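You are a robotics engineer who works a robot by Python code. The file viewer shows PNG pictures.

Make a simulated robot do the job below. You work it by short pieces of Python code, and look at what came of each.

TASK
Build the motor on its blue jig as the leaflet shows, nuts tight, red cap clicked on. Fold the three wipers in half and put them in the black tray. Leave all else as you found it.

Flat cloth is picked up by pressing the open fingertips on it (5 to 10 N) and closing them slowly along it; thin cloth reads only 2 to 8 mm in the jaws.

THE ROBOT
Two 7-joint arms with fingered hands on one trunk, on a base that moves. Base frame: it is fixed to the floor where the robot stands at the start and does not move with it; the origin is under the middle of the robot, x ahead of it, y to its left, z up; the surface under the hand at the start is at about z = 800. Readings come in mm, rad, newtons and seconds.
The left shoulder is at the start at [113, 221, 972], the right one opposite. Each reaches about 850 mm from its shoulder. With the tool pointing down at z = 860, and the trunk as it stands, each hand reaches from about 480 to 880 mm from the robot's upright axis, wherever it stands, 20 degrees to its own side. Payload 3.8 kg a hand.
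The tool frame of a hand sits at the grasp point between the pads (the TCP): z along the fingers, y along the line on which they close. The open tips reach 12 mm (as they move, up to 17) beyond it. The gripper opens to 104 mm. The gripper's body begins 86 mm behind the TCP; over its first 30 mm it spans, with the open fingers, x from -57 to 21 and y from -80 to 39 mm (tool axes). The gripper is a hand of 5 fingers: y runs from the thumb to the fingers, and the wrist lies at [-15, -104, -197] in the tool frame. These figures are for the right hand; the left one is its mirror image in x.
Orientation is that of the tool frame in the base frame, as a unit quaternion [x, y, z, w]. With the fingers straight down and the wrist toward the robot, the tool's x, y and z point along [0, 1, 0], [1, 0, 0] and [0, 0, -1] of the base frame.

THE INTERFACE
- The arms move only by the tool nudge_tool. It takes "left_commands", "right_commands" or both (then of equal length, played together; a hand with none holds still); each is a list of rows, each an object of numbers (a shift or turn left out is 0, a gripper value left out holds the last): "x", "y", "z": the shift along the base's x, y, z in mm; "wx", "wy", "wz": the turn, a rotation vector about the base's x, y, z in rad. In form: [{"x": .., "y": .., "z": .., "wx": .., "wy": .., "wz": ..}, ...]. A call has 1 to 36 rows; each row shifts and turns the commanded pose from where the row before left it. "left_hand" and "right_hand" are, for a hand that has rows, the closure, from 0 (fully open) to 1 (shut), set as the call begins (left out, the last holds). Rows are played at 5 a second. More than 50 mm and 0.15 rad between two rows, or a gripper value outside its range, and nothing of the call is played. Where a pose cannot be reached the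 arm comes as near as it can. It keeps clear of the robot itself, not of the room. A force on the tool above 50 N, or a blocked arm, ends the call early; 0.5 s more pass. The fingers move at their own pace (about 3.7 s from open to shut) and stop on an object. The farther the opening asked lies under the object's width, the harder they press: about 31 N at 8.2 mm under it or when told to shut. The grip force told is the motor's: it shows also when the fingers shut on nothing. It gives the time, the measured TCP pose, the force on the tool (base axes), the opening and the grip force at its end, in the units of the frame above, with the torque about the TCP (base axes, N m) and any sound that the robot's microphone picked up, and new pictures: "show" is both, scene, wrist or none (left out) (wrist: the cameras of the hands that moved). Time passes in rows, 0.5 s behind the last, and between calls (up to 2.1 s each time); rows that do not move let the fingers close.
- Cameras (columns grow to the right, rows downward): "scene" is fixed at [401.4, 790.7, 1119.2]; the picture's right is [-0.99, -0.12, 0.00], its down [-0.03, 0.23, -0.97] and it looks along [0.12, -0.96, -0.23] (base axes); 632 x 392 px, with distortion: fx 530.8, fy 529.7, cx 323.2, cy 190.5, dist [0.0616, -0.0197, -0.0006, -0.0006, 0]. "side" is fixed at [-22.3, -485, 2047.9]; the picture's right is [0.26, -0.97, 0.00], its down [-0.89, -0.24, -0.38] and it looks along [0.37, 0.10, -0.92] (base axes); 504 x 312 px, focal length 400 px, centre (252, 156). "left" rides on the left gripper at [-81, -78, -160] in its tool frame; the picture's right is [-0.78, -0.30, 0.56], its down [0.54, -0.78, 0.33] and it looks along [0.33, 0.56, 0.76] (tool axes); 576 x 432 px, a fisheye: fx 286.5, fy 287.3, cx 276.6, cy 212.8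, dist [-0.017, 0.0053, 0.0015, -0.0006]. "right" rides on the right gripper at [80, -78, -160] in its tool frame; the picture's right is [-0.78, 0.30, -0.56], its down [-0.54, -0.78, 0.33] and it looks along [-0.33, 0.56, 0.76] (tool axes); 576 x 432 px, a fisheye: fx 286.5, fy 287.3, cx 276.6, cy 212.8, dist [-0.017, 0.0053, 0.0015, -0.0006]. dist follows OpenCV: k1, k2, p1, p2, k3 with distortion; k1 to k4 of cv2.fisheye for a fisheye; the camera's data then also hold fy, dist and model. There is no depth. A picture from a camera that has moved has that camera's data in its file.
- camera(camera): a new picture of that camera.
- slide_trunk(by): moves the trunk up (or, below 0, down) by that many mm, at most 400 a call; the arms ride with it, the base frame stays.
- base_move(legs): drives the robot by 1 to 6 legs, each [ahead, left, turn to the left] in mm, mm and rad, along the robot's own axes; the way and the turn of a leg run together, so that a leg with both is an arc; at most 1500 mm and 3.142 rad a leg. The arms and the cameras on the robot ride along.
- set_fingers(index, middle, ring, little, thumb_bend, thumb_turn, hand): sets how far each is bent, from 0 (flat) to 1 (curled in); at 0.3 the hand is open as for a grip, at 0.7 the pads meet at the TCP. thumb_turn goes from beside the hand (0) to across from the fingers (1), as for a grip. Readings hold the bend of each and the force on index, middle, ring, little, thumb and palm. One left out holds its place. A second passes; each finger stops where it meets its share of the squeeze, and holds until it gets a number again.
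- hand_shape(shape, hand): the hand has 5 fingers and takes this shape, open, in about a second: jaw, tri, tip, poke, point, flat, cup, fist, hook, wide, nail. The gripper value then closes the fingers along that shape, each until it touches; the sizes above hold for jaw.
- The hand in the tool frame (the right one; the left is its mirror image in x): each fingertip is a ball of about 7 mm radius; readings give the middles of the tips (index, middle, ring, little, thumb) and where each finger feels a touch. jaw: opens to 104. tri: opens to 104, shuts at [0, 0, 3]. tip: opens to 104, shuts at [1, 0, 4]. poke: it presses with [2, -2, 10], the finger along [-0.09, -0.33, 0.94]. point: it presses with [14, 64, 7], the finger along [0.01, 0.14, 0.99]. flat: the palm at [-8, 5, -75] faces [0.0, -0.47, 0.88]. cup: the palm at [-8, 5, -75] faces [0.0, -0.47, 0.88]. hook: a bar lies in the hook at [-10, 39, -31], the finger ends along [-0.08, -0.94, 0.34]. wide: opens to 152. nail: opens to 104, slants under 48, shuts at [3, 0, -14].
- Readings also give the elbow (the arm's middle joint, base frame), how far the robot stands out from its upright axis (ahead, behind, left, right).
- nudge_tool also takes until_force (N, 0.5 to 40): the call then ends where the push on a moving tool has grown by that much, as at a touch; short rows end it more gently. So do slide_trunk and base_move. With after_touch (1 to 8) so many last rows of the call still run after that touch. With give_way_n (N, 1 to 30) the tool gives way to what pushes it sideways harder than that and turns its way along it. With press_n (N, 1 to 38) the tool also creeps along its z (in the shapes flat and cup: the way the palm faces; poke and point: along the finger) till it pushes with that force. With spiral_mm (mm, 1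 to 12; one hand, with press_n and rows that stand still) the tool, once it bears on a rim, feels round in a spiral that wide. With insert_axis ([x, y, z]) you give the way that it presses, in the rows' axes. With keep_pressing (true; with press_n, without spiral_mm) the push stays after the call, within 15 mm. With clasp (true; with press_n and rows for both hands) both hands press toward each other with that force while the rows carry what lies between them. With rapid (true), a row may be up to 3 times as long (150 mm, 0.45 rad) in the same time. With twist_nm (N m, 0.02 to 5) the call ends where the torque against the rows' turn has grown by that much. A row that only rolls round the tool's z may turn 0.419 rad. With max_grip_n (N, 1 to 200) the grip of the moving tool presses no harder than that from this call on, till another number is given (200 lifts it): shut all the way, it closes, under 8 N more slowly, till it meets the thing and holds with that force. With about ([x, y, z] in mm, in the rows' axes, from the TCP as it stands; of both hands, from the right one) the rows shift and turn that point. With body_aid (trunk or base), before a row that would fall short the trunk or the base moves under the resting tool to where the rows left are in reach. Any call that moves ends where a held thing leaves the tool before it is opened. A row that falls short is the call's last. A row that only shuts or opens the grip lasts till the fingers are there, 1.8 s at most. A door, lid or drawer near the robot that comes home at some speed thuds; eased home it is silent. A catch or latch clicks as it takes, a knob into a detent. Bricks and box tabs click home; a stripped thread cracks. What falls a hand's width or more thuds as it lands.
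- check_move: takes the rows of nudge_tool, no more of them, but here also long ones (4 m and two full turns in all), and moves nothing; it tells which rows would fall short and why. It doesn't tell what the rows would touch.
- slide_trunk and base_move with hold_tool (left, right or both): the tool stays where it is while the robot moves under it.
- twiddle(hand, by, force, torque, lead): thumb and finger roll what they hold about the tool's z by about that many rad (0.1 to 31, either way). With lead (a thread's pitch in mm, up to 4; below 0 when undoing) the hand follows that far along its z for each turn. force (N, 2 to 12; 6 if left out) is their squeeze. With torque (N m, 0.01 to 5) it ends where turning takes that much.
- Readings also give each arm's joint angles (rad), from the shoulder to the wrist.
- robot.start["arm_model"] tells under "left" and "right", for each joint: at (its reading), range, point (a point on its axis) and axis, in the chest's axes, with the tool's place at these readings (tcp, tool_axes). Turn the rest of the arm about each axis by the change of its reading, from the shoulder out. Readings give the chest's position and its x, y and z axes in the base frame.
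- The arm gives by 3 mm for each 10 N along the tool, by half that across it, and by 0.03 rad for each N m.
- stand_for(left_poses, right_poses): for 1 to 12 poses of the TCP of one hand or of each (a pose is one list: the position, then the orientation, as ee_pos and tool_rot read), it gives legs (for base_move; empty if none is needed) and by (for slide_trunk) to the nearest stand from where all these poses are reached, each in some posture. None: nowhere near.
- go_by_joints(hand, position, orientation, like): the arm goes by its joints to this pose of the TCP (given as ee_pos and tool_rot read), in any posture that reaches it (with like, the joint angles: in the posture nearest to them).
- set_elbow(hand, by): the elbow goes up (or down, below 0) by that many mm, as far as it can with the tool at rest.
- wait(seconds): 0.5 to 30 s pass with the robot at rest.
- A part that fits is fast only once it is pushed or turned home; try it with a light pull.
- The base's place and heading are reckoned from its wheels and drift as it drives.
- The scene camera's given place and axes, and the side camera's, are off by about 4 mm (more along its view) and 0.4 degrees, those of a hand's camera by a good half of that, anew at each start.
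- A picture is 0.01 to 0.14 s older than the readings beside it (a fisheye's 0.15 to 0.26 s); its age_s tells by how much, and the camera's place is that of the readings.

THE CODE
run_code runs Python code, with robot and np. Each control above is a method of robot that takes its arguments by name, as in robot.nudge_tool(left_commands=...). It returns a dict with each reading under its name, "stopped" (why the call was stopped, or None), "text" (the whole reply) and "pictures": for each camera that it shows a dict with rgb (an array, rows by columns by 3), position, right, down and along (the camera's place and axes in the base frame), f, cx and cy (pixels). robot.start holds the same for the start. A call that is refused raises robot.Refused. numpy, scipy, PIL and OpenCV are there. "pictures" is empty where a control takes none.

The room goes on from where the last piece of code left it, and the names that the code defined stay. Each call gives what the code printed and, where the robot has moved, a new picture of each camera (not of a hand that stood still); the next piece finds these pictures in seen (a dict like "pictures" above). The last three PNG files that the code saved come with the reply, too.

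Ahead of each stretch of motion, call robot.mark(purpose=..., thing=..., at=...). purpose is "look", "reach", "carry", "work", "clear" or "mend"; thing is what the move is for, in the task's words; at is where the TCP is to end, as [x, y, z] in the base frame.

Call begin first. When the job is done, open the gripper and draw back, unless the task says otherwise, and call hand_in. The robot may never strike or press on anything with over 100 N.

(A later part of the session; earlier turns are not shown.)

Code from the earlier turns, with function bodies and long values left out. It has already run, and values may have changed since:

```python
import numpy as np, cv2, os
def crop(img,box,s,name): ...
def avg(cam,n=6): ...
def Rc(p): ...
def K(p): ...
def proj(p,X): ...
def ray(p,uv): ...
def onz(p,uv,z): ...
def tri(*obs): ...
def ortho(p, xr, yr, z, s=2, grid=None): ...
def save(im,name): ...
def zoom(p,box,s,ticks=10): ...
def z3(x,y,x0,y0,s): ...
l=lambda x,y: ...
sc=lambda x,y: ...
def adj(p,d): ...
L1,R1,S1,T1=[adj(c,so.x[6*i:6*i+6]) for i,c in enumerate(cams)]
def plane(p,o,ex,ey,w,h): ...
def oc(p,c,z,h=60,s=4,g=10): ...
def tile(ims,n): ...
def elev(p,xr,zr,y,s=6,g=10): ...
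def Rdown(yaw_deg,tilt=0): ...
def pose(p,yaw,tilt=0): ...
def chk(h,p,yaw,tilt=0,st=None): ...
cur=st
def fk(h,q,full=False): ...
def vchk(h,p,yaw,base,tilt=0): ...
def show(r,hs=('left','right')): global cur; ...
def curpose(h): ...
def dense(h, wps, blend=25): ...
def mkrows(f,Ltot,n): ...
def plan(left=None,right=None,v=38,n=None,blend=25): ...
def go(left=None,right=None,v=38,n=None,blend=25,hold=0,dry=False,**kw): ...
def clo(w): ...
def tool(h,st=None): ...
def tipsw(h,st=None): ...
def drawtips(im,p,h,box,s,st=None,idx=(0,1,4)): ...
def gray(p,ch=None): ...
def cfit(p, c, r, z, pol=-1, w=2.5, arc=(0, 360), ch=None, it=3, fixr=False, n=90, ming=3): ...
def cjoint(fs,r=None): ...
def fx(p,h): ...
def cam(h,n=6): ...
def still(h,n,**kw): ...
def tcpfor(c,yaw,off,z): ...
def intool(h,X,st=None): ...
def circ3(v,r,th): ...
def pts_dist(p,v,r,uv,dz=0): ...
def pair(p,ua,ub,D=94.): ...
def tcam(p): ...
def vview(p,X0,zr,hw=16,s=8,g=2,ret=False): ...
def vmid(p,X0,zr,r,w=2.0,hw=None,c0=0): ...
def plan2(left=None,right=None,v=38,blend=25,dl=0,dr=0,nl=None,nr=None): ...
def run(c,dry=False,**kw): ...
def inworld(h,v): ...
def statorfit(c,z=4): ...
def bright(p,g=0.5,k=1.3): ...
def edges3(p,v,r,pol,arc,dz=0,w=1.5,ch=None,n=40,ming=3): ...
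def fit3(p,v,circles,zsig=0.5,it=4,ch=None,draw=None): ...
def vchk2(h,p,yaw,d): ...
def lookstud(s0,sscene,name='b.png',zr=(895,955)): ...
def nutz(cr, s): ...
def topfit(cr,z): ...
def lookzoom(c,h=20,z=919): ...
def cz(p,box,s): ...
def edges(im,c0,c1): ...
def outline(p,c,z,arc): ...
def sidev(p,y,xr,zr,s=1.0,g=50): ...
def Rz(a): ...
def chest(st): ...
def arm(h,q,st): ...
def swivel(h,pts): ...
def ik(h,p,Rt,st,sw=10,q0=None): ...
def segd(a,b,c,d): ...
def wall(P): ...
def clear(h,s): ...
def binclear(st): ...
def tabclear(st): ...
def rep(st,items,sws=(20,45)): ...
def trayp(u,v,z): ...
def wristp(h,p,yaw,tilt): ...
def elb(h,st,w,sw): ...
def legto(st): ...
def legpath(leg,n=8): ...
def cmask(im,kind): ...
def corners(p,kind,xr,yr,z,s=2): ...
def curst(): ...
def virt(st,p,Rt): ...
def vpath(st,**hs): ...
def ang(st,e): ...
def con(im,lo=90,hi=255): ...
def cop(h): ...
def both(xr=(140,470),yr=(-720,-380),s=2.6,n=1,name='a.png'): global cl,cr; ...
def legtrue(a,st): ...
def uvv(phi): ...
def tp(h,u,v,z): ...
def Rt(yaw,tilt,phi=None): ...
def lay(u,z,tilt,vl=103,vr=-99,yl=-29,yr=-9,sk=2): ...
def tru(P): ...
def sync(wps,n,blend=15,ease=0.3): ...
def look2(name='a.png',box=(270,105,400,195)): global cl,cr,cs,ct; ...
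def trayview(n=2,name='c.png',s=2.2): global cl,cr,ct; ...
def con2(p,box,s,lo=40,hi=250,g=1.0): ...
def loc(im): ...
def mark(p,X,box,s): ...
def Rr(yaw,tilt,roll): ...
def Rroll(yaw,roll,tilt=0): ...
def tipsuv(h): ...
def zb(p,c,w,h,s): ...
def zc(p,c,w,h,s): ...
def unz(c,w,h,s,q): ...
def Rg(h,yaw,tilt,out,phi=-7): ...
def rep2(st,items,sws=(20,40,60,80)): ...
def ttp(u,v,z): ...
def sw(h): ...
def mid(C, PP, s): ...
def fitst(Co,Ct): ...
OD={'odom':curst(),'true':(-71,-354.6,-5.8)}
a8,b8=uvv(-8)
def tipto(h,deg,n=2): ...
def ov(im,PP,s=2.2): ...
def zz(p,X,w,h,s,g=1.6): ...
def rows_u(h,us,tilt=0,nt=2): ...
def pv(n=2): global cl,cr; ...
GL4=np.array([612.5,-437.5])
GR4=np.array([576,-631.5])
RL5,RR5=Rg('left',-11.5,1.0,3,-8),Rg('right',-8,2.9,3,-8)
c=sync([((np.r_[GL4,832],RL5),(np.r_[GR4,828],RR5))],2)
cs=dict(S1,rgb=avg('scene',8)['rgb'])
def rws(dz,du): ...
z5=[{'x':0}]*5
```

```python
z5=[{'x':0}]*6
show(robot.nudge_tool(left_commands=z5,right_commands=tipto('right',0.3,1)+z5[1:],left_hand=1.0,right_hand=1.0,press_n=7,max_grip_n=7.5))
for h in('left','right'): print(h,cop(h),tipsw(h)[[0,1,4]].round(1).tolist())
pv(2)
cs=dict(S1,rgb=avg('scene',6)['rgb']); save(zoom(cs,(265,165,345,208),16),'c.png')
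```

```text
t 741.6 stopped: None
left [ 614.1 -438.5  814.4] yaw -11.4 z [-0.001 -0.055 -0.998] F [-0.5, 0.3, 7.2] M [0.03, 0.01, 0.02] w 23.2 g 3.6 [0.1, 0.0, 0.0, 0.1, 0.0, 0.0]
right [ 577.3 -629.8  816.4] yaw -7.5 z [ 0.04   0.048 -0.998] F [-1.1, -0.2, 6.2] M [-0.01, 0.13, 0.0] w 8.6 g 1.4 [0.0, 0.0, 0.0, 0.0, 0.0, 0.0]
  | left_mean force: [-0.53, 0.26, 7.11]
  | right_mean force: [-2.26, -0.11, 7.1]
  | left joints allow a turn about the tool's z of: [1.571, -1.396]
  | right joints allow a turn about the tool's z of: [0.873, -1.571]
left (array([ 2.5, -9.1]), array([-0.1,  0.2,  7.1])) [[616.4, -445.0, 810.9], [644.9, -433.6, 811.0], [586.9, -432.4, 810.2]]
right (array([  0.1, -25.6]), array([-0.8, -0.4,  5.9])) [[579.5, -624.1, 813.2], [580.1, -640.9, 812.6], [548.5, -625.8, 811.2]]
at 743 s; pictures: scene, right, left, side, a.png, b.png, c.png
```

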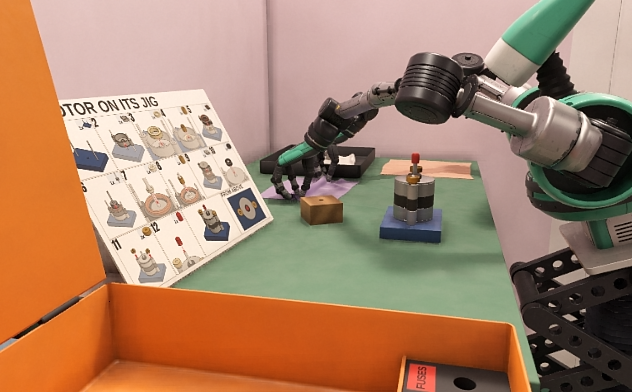

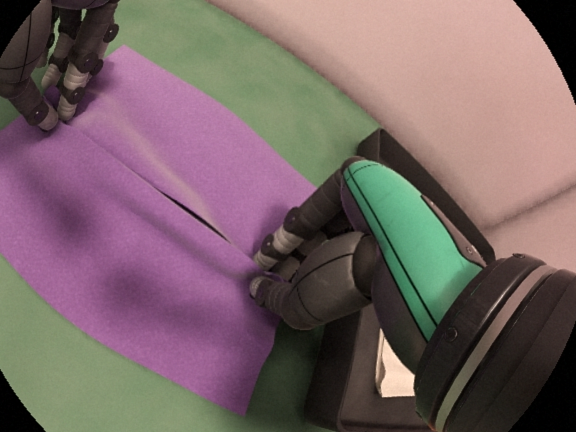

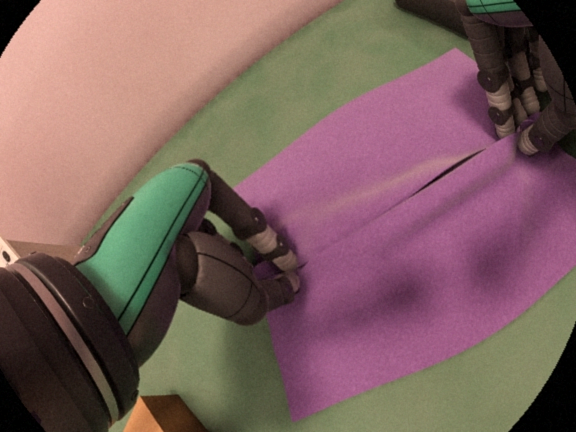

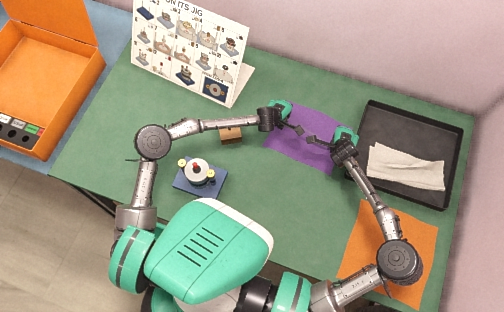

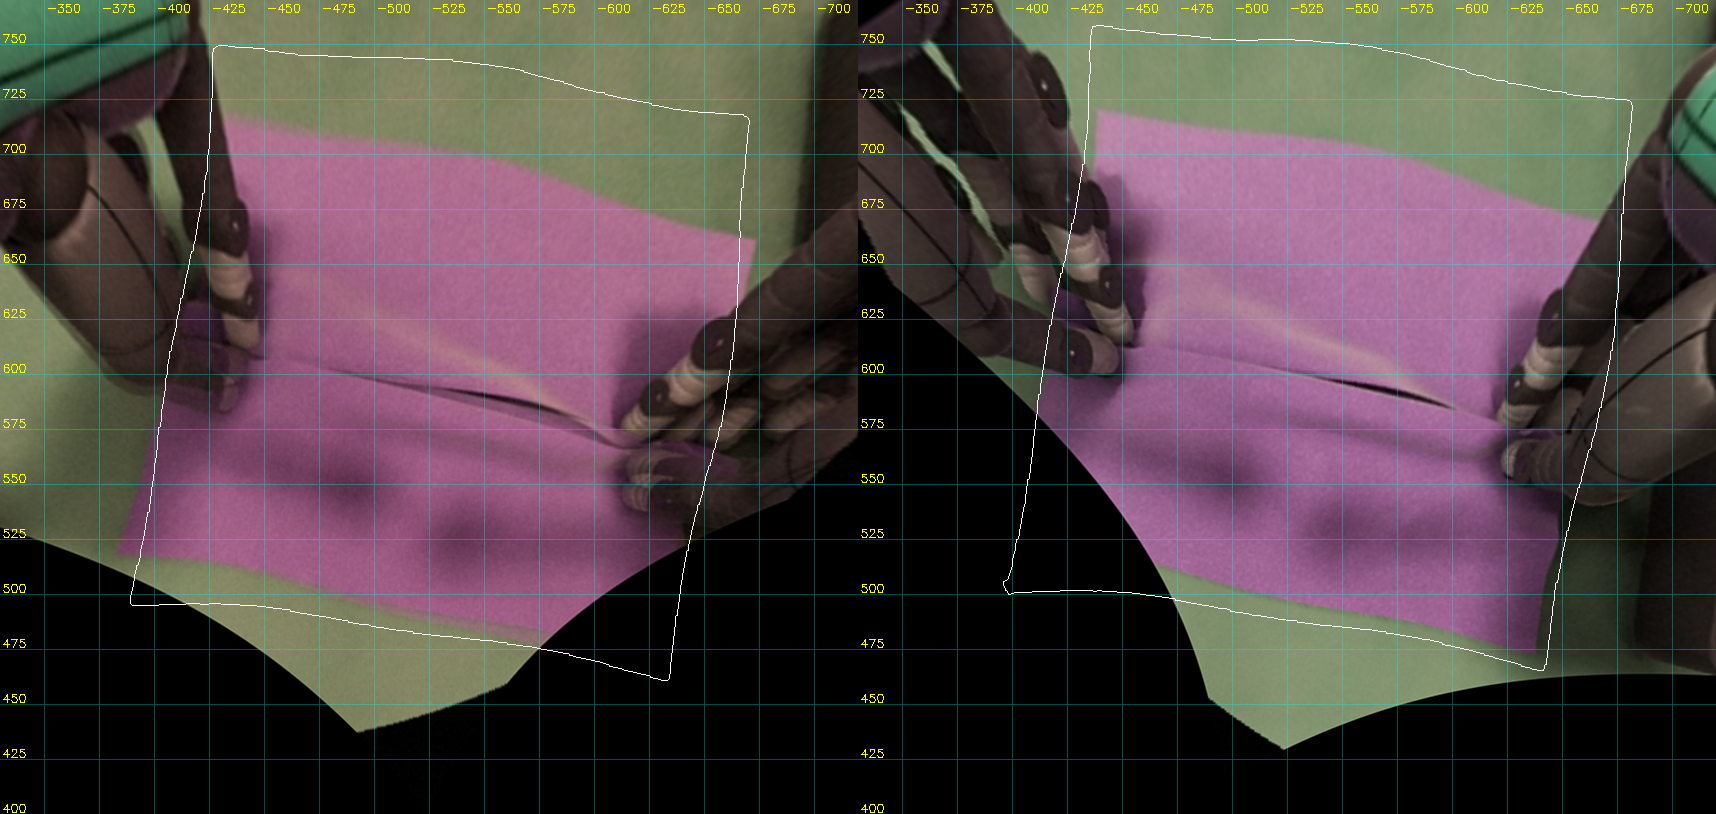

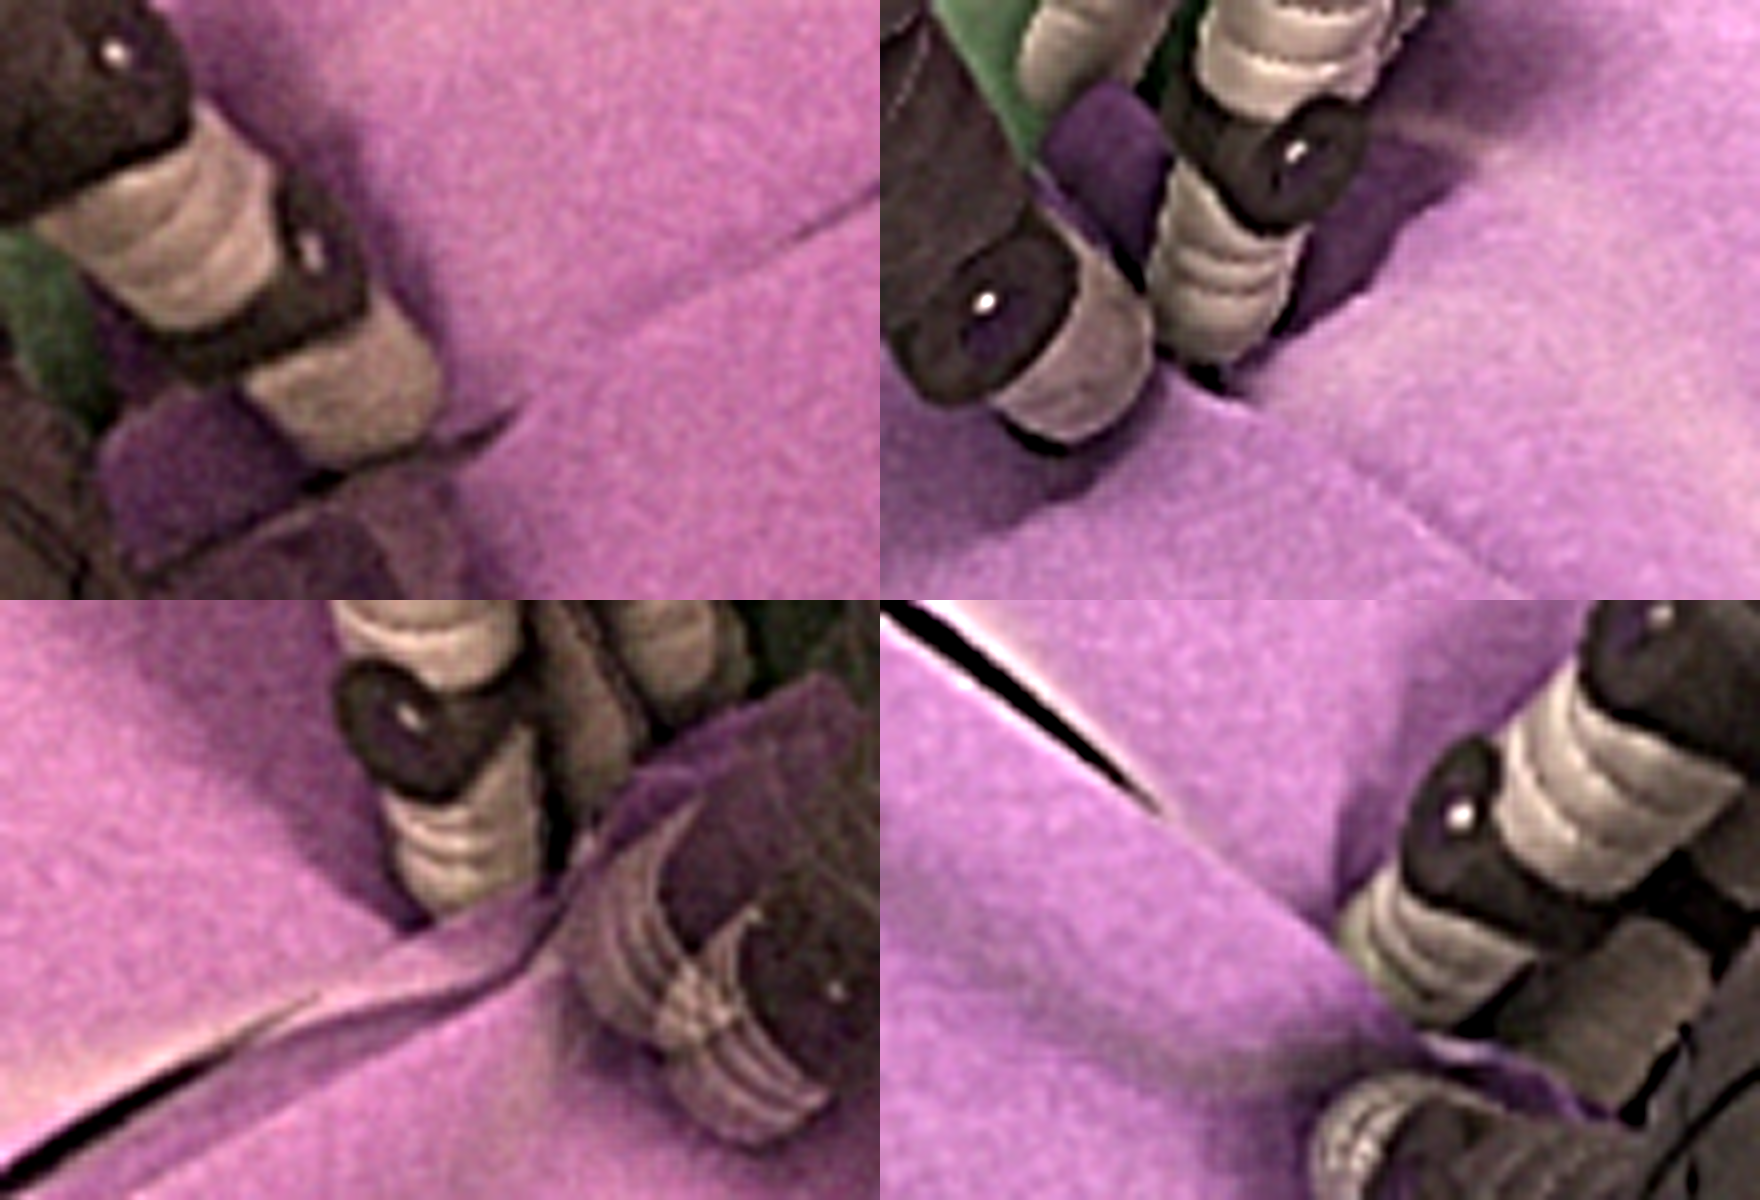

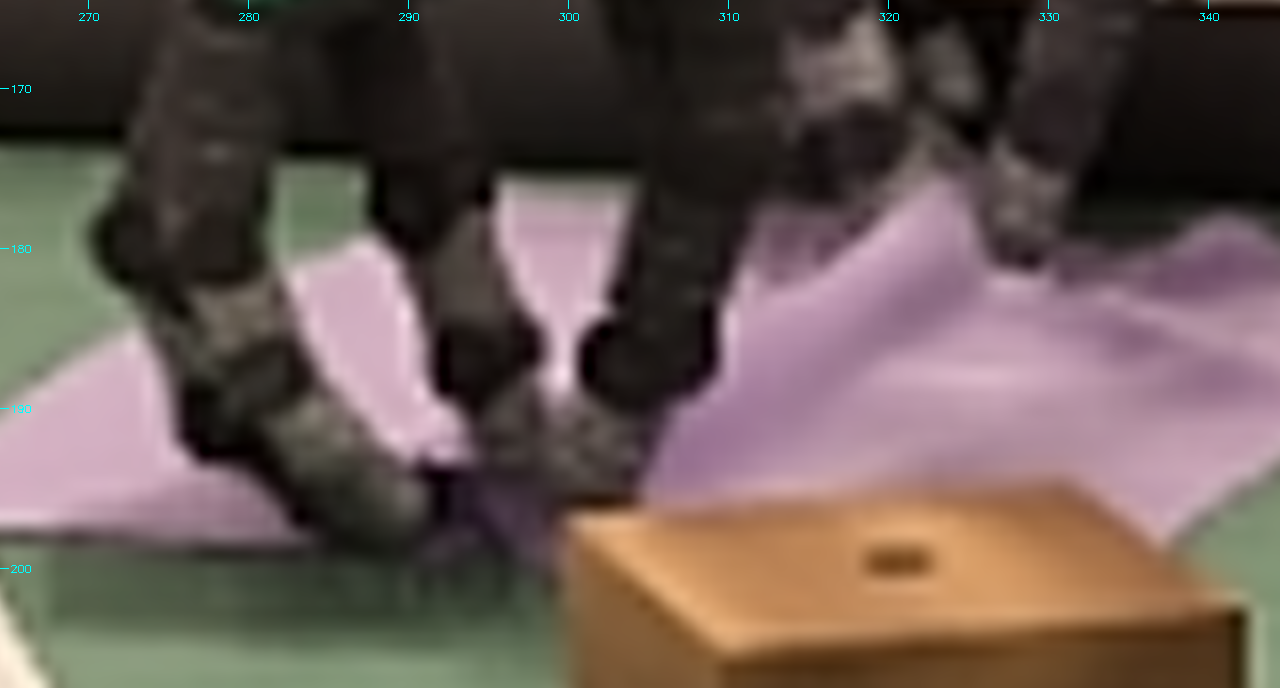

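```python
z5=[{'x':0}]*4
show(robot.nudge_tool(left_commands=z5,right_commands=z5,press_n=2.5))
for h in('left','right'): print(h,cop(h),tipsw(h).round(1).tolist(),cur[h+'_bend'])
pv(3)
cs=dict(S1,rgb=avg('scene',6)['rgb']); save(zoom(cs,(265,165,345,208),16),'c.png')
```

```text
t 743.8 stopped: None
left [ 614.2 -438.9  814.2] yaw -11.5 z [-0.004 -0.055 -0.998] F [-1.6, -0.5, 2.7] M [-0.03, -0.02, 0.0] w 11.4 g 7.5 [0.0, 0.0, 0.0, 0.0, 0.0, 0.0]
right [ 577.5 -630.1  815.6] yaw -7.6 z [ 0.042  0.05  -0.998] F [-1.6, 0.6, 1.9] M [-0.01, -0.02, -0.02] w 0.0 g 7.0 [0.0, 0.0, 0.0, 0.0, 0.0, 0.1]
  | left_mean force: [-1.8, -0.35, 3.7]
  | right_mean force: [-1.68, 1.03, 3.02]
  | left joints allow a turn about the tool's z of: [1.571, -1.396]
  | right joints allow a turn about the tool's z of: [0.873, -1.571]
left (array([-13.6,  -9. ]), array([-1.2, -0.6,  2.6])) [[610.7, -443.1, 812.5], [636.1, -432.5, 810.9], [625.4, -412.1, 812.6], [628.9, -398.5, 824.5], [598.1, -436.1, 813.0]] [0.71, 0.61, 0.71, 0.71, 0.63, 1.0]
right (array([12.4, -1.7]), array([-1.3,  0.4,  1.6])) [[577.5, -624.4, 812.9], [574.4, -641.1, 811.9], [572.7, -656.6, 812.4], [573.1, -673.6, 825.0], [559.3, -627.9, 811.2]] [0.71, 0.72, 0.72, 0.72, 0.62, 1.0]
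at 744 s; pictures: scene, side, a.png, b.png, c.png
```

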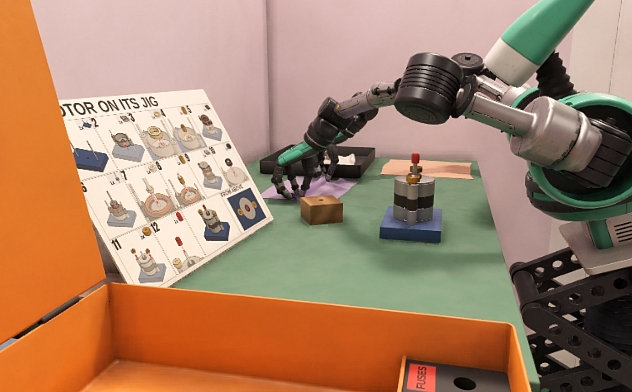

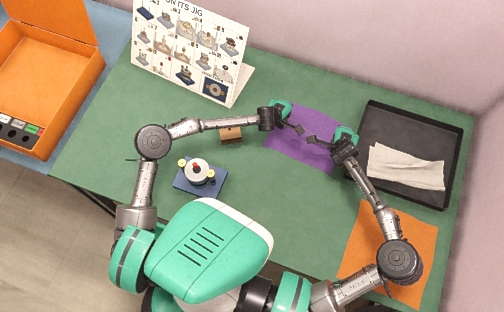

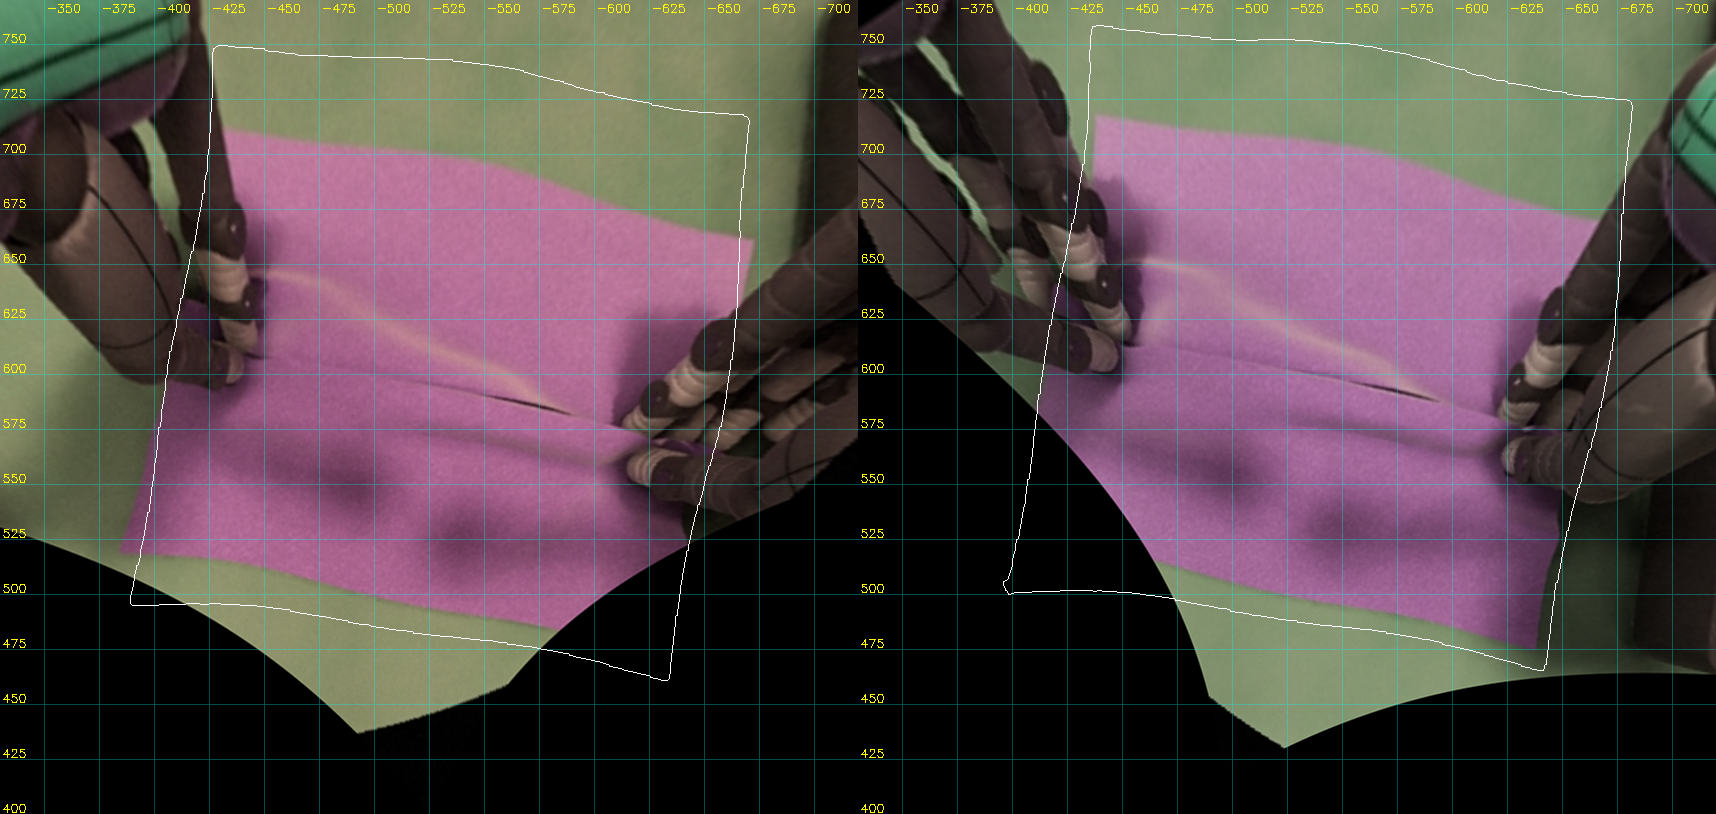

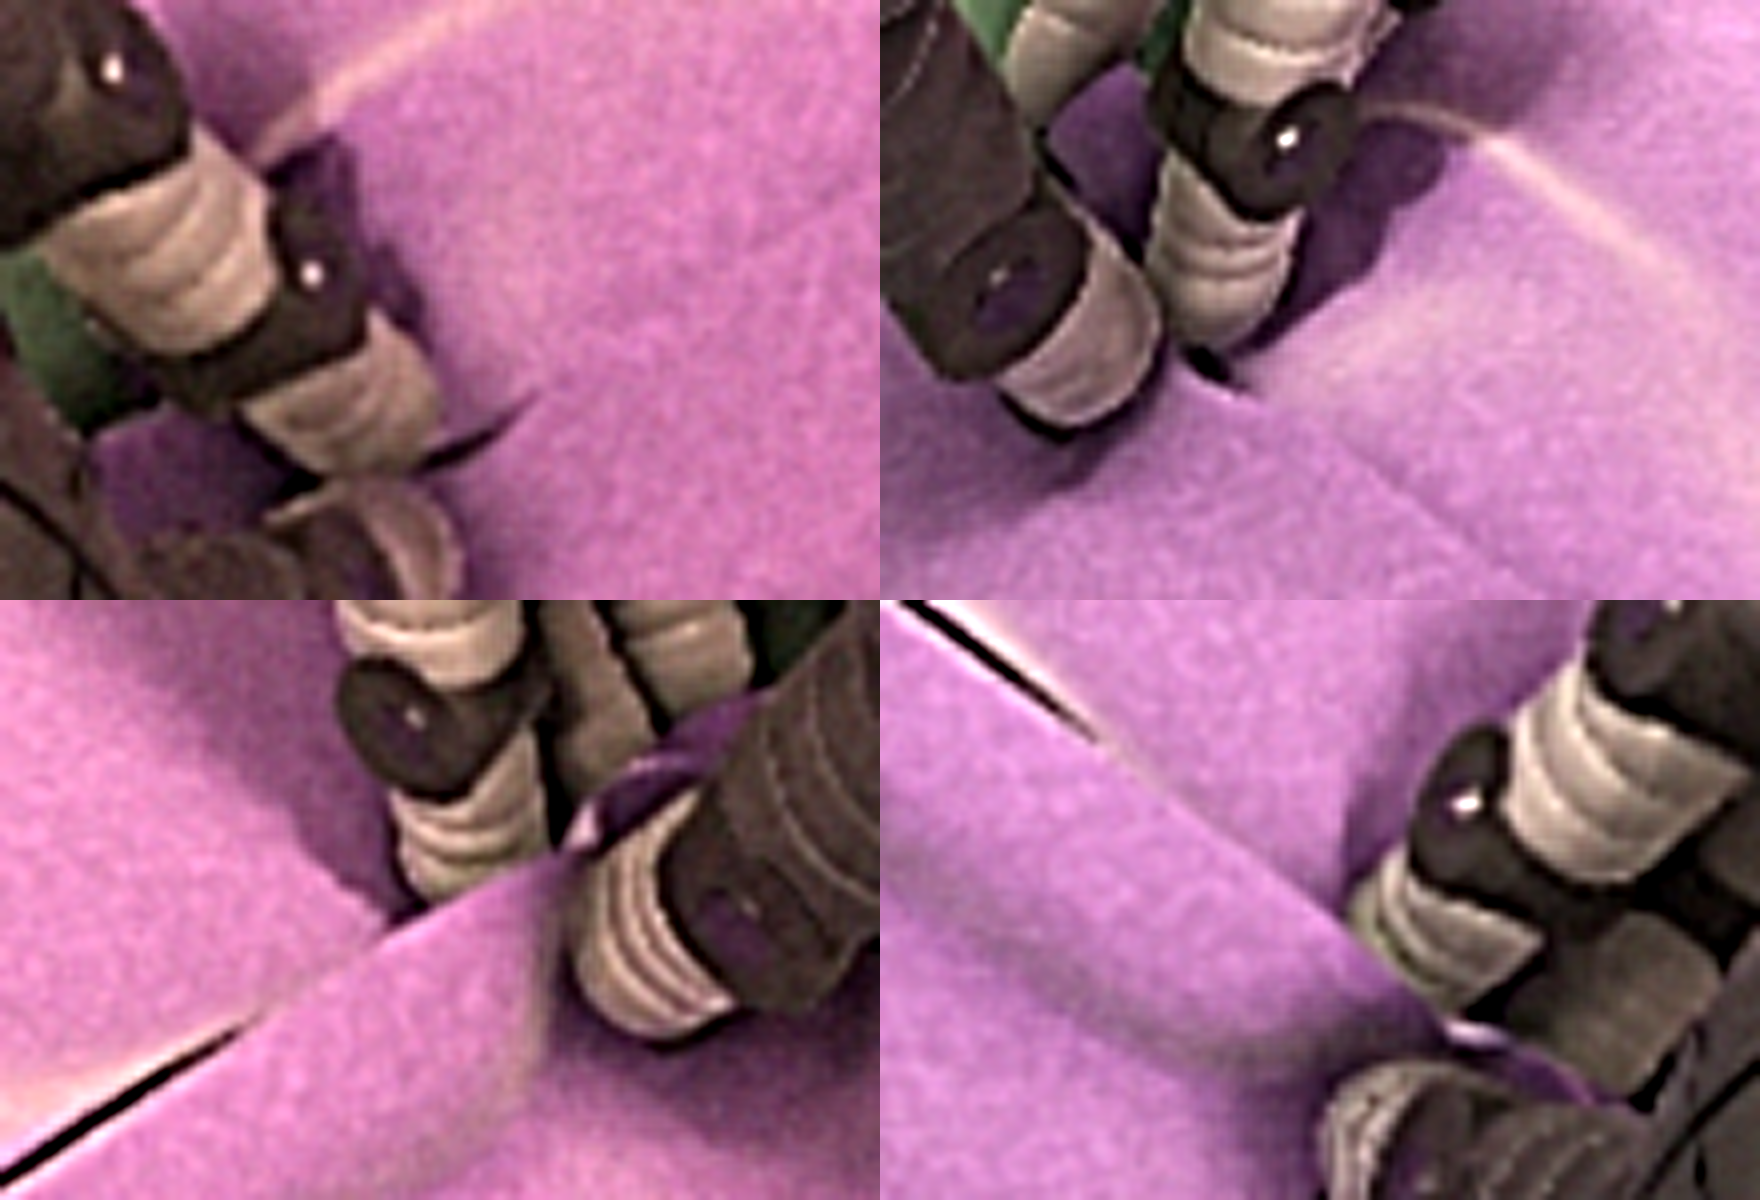

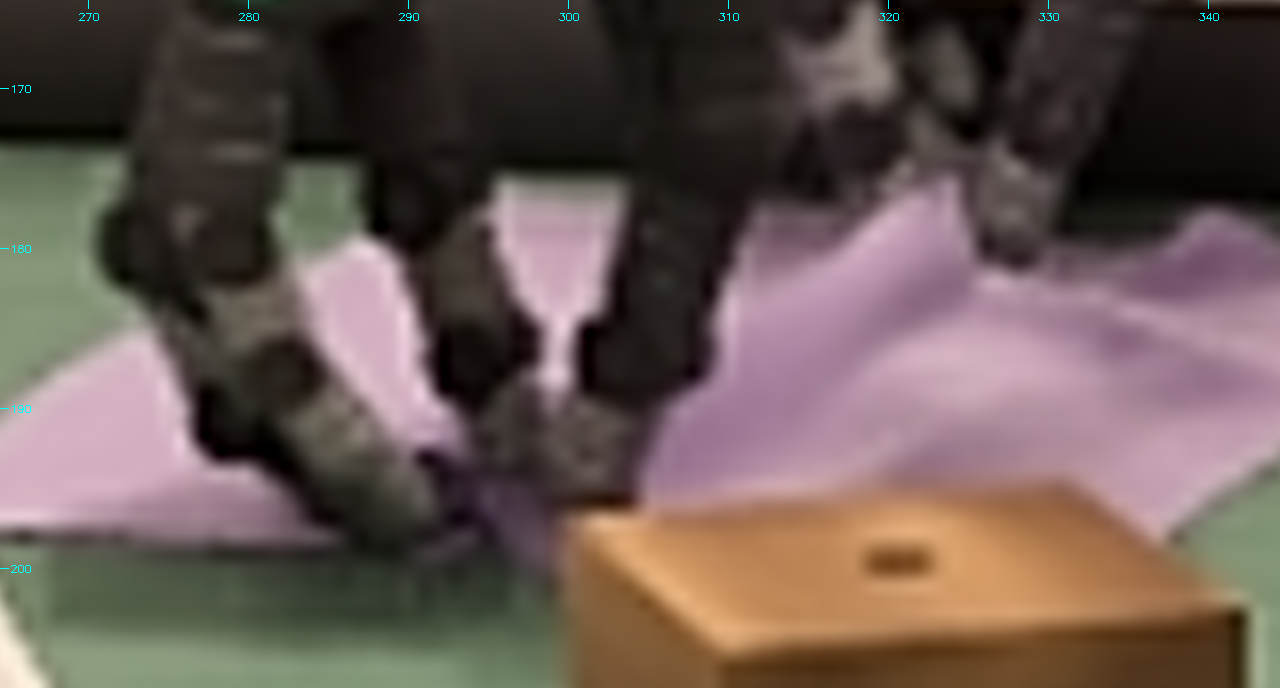

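```python
robot.mark(purpose='mend',thing='purple wiper',at=[620,-438,822])
pL=curpose('left')[0]
RL6=Rg('left',-13,0.4,0.5,-8)
c=plan(left=[(pL+[2,1,7],None),(np.r_[620,-436,823],RL6)],n=4,blend=3); c['left_commands']+=[{'x':0}]*3
run(c,left_hand=clo(52))
print(tipsw('left').round(1).tolist())
pv(3)
cs=dict(S1,rgb=avg('scene',6)['rgb']); save(zoom(cs,(265,165,345,208),16),'c.png')
```

```text
t 746.2 stopped: None
left [ 620.4 -435.7  819.5] yaw -12.8 z [ 0.005 -0.009 -1.   ] F [-0.6, -0.2, -0.1] M [-0.04, -0.07, -0.01] w 51.7 g 0.1 [0.1, 0.0, 0.1, 0.0, 0.0, 0.0]
  | left_mean force: [-0.63, -0.47, -0.19]
  | right_mean force: [-1.96, 0.56, 2.83]
  | left joints allow a turn about the tool's z of: [1.571, -1.222]
[[651.4, -448.2, 816.6], [654.1, -432.3, 816.2], [658.9, -415.6, 819.9], [664.9, -401.3, 830.9], [587.3, -428.0, 816.3]]
at 746 s; pictures: scene, left, side, a.png, b.png, c.png
```

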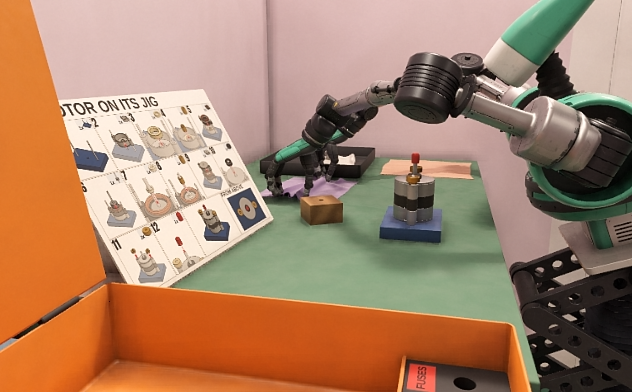

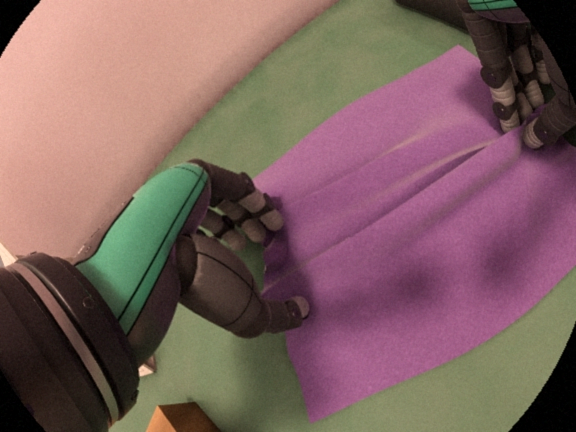

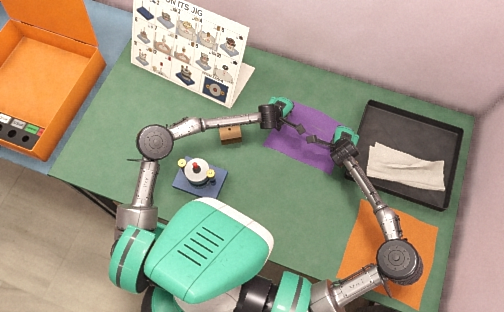

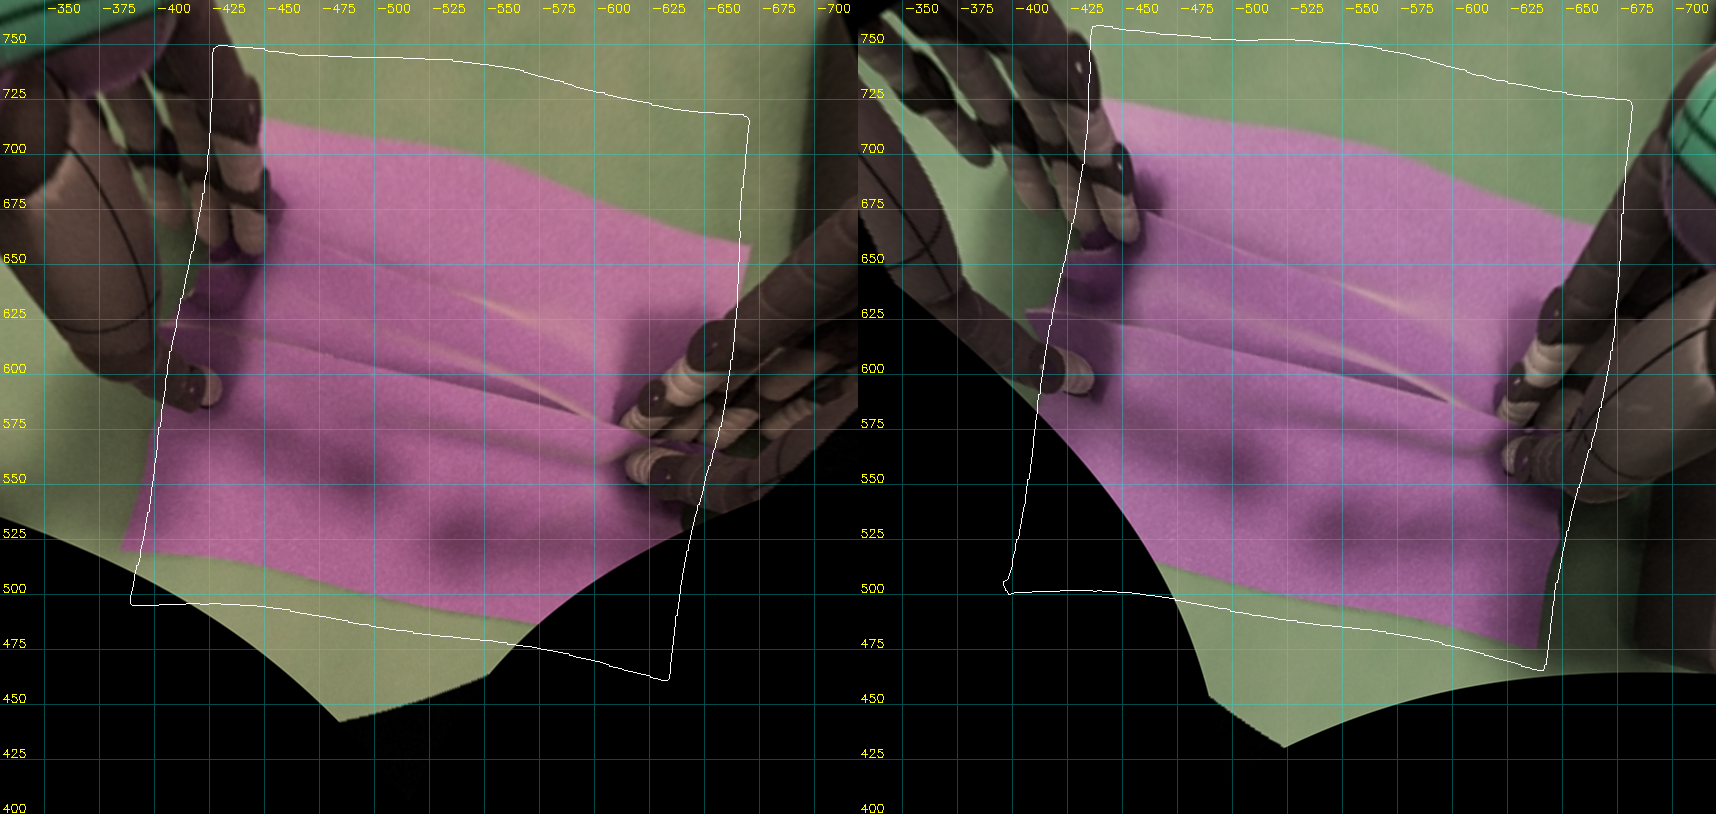

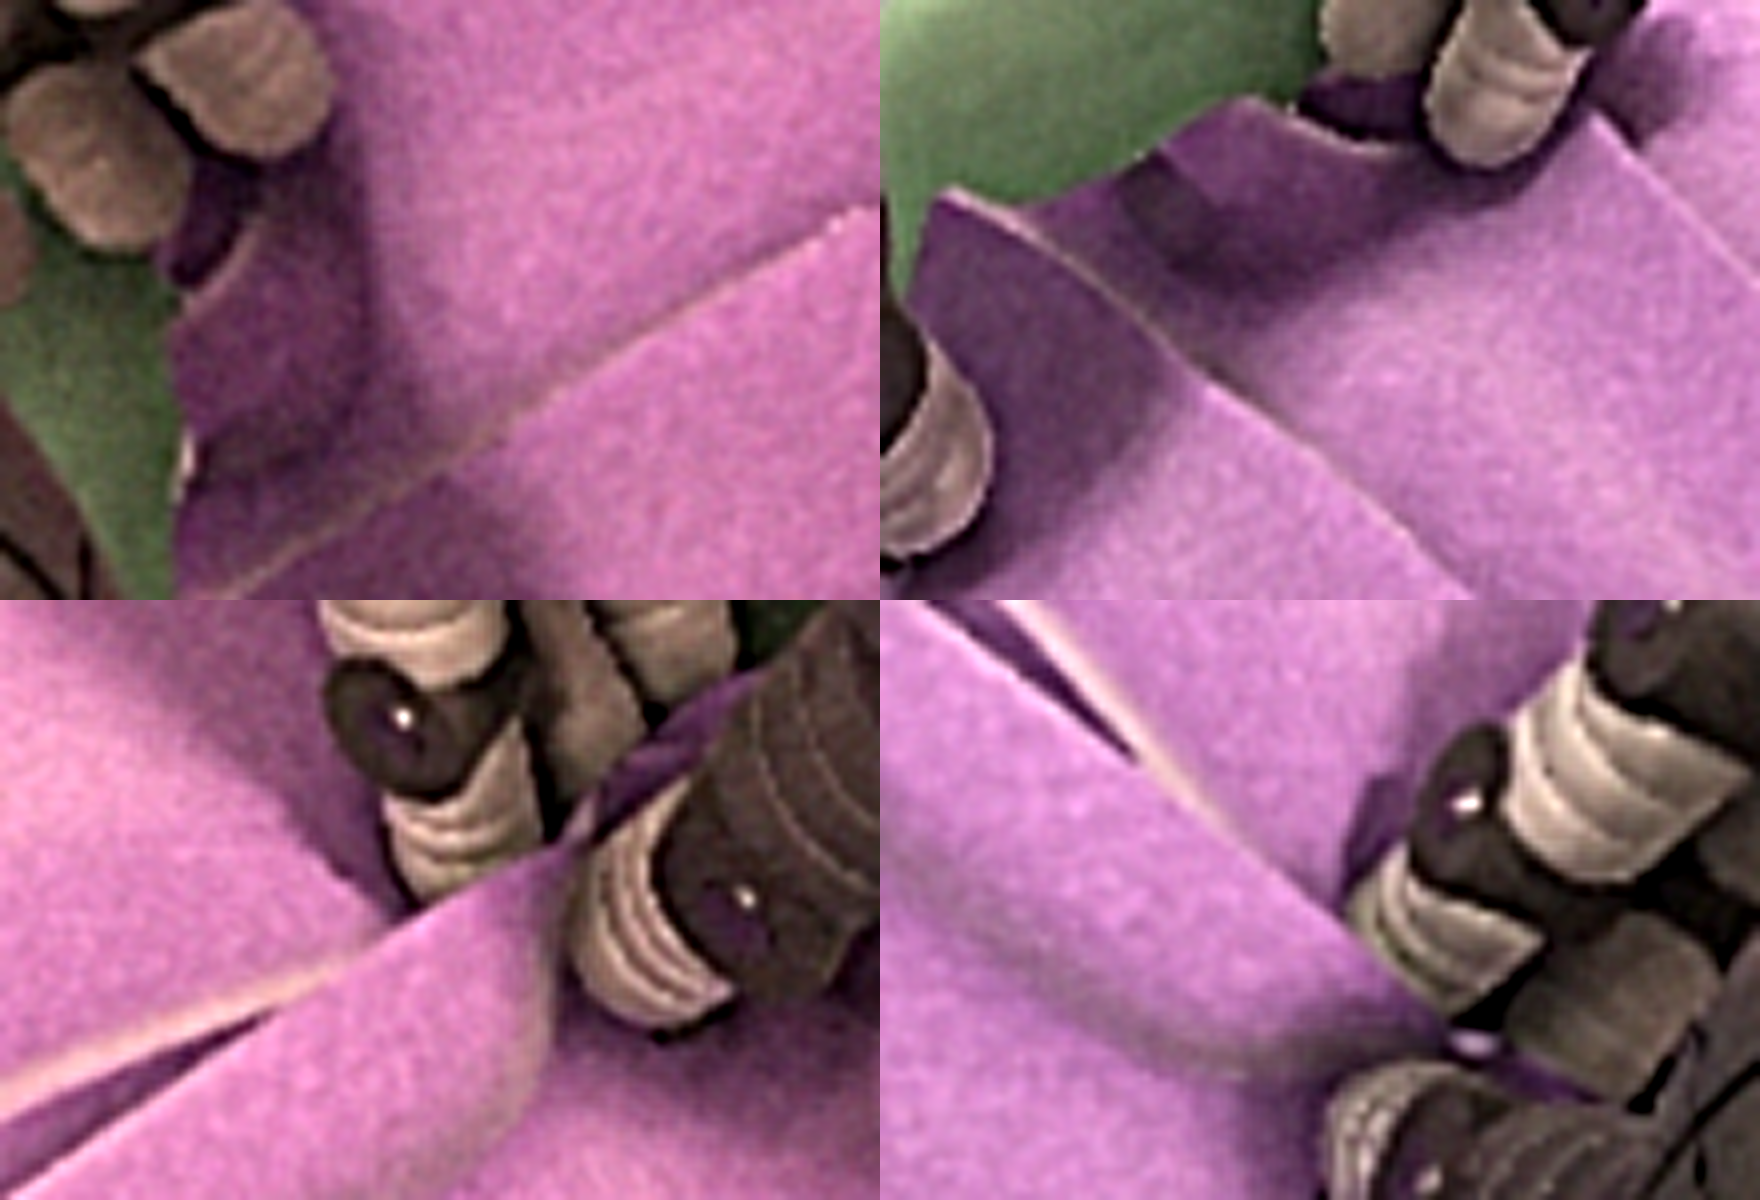

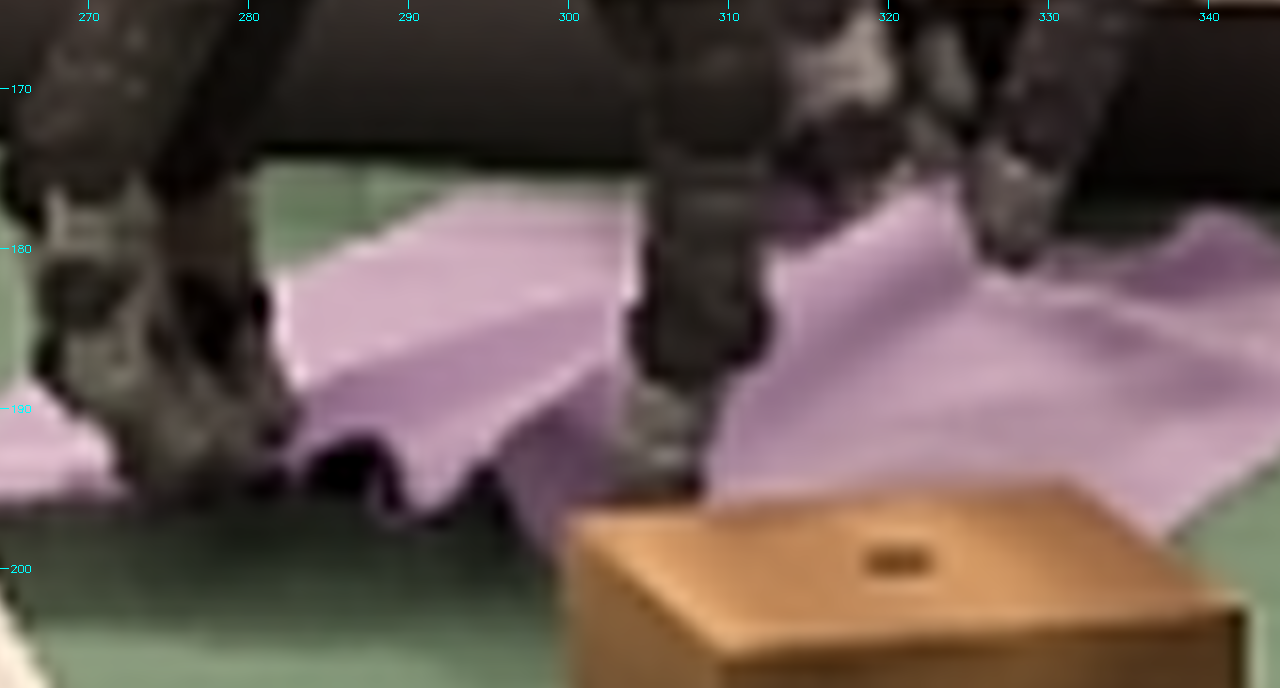

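```python
a12,b12=uvv(-12)
HL=np.array([516,-414.]); HR=np.array([480,-609.])
GL5=HL+38*a12; GR5=HR+38*a12
RL7,RR7=Rg('left',-17,0.4,0,-12),Rg('right',-7,1.2,0,-12)
st=OD['true']
s_=ik('left',tru(np.r_[GL5,814]),Rz(st[2]-curst()[2])*RL7,st,35); print(clear('left',s_),s_['pts'][3].round())
robot.mark(purpose='mend',thing='purple wiper',at=np.r_[GL5,826].round(0).tolist())
pR,qR=curpose('right'); pL,qL=curpose('left')
show(robot.nudge_tool(right_commands=[dict(z=2),dict(z=2),dict(z=3),dict(z=6)],left_commands=[dict(z=3),dict(z=5),dict(z=6),dict(z=6)],right_hand=clo(42),left_hand=clo(42)))
c=sync([((np.r_[pL[:2]-15*a12,846],qL),(np.r_[pR[:2]-8*a12,848],qR)),((np.r_[GL5+6*a12,846],RL7),(np.r_[GR5+6*a12,848],RR7)),((np.r_[GL5,828],RL7),(np.r_[GR5,830],RR7))],8,blend=10)
run(c)
print(cur['left_elbow'],sw('left'))
xr=(400,770); pv(3)
```

```text
{'up-mot': 139, 'elb-mot': 112, 'fore-mot': 69} [ 312.  -86. 1110.]
t 747.5 stopped: None
left [ 621.  -435.5  839.6] yaw -12.8 z [ 0.005 -0.009 -1.   ] F [-0.4, 0.4, -0.2] M [-0.06, -0.08, -0.01] w 42.4 g 0.1 [0.1, 0.0, 0.0, 0.1, 0.1, 0.0]
right [ 577.8 -630.8  826.7] yaw -7.6 z [ 0.042  0.05  -0.998] F [-0.4, 0.4, 0.2] M [-0.05, -0.04, -0.05] w 40.9 g 0.2 [0.1, 0.0, 0.1, 0.0, 0.0, 0.0]
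  | left joints allow a turn about the tool's z of: [1.396, -1.222]
  | right joints allow a turn about the tool's z of: [0.873, -1.571]
t 749.5 stopped: None
left [ 553.1 -421.9  827.3] yaw -17.2 z [ 0.005  0.004 -1.   ] F [-0.2, 0.2, 0.0] M [-0.03, -0.04, 0.0] w 42.4 g 0.1 [0.0, 0.1, 0.0, 0.1, 0.0, 0.0]
right [ 517.  -616.3  829.9] yaw -7.1 z [ 0.021 -0.006 -1.   ] F [-0.5, 0.1, 0.2] M [-0.02, -0.05, -0.02] w 40.9 g 0.0 [0.1, 0.1, 0.1, 0.0, 0.1, 0.0]
  | left joints allow a turn about the tool's z of: [2.094, -1.92]
  | right joints allow a turn about the tool's z of: [1.222, -2.094]
[322.0, -87.1, 1102.0] 30.8
at 749 s; pictures: scene, right, left, side, a.png, b.png
```

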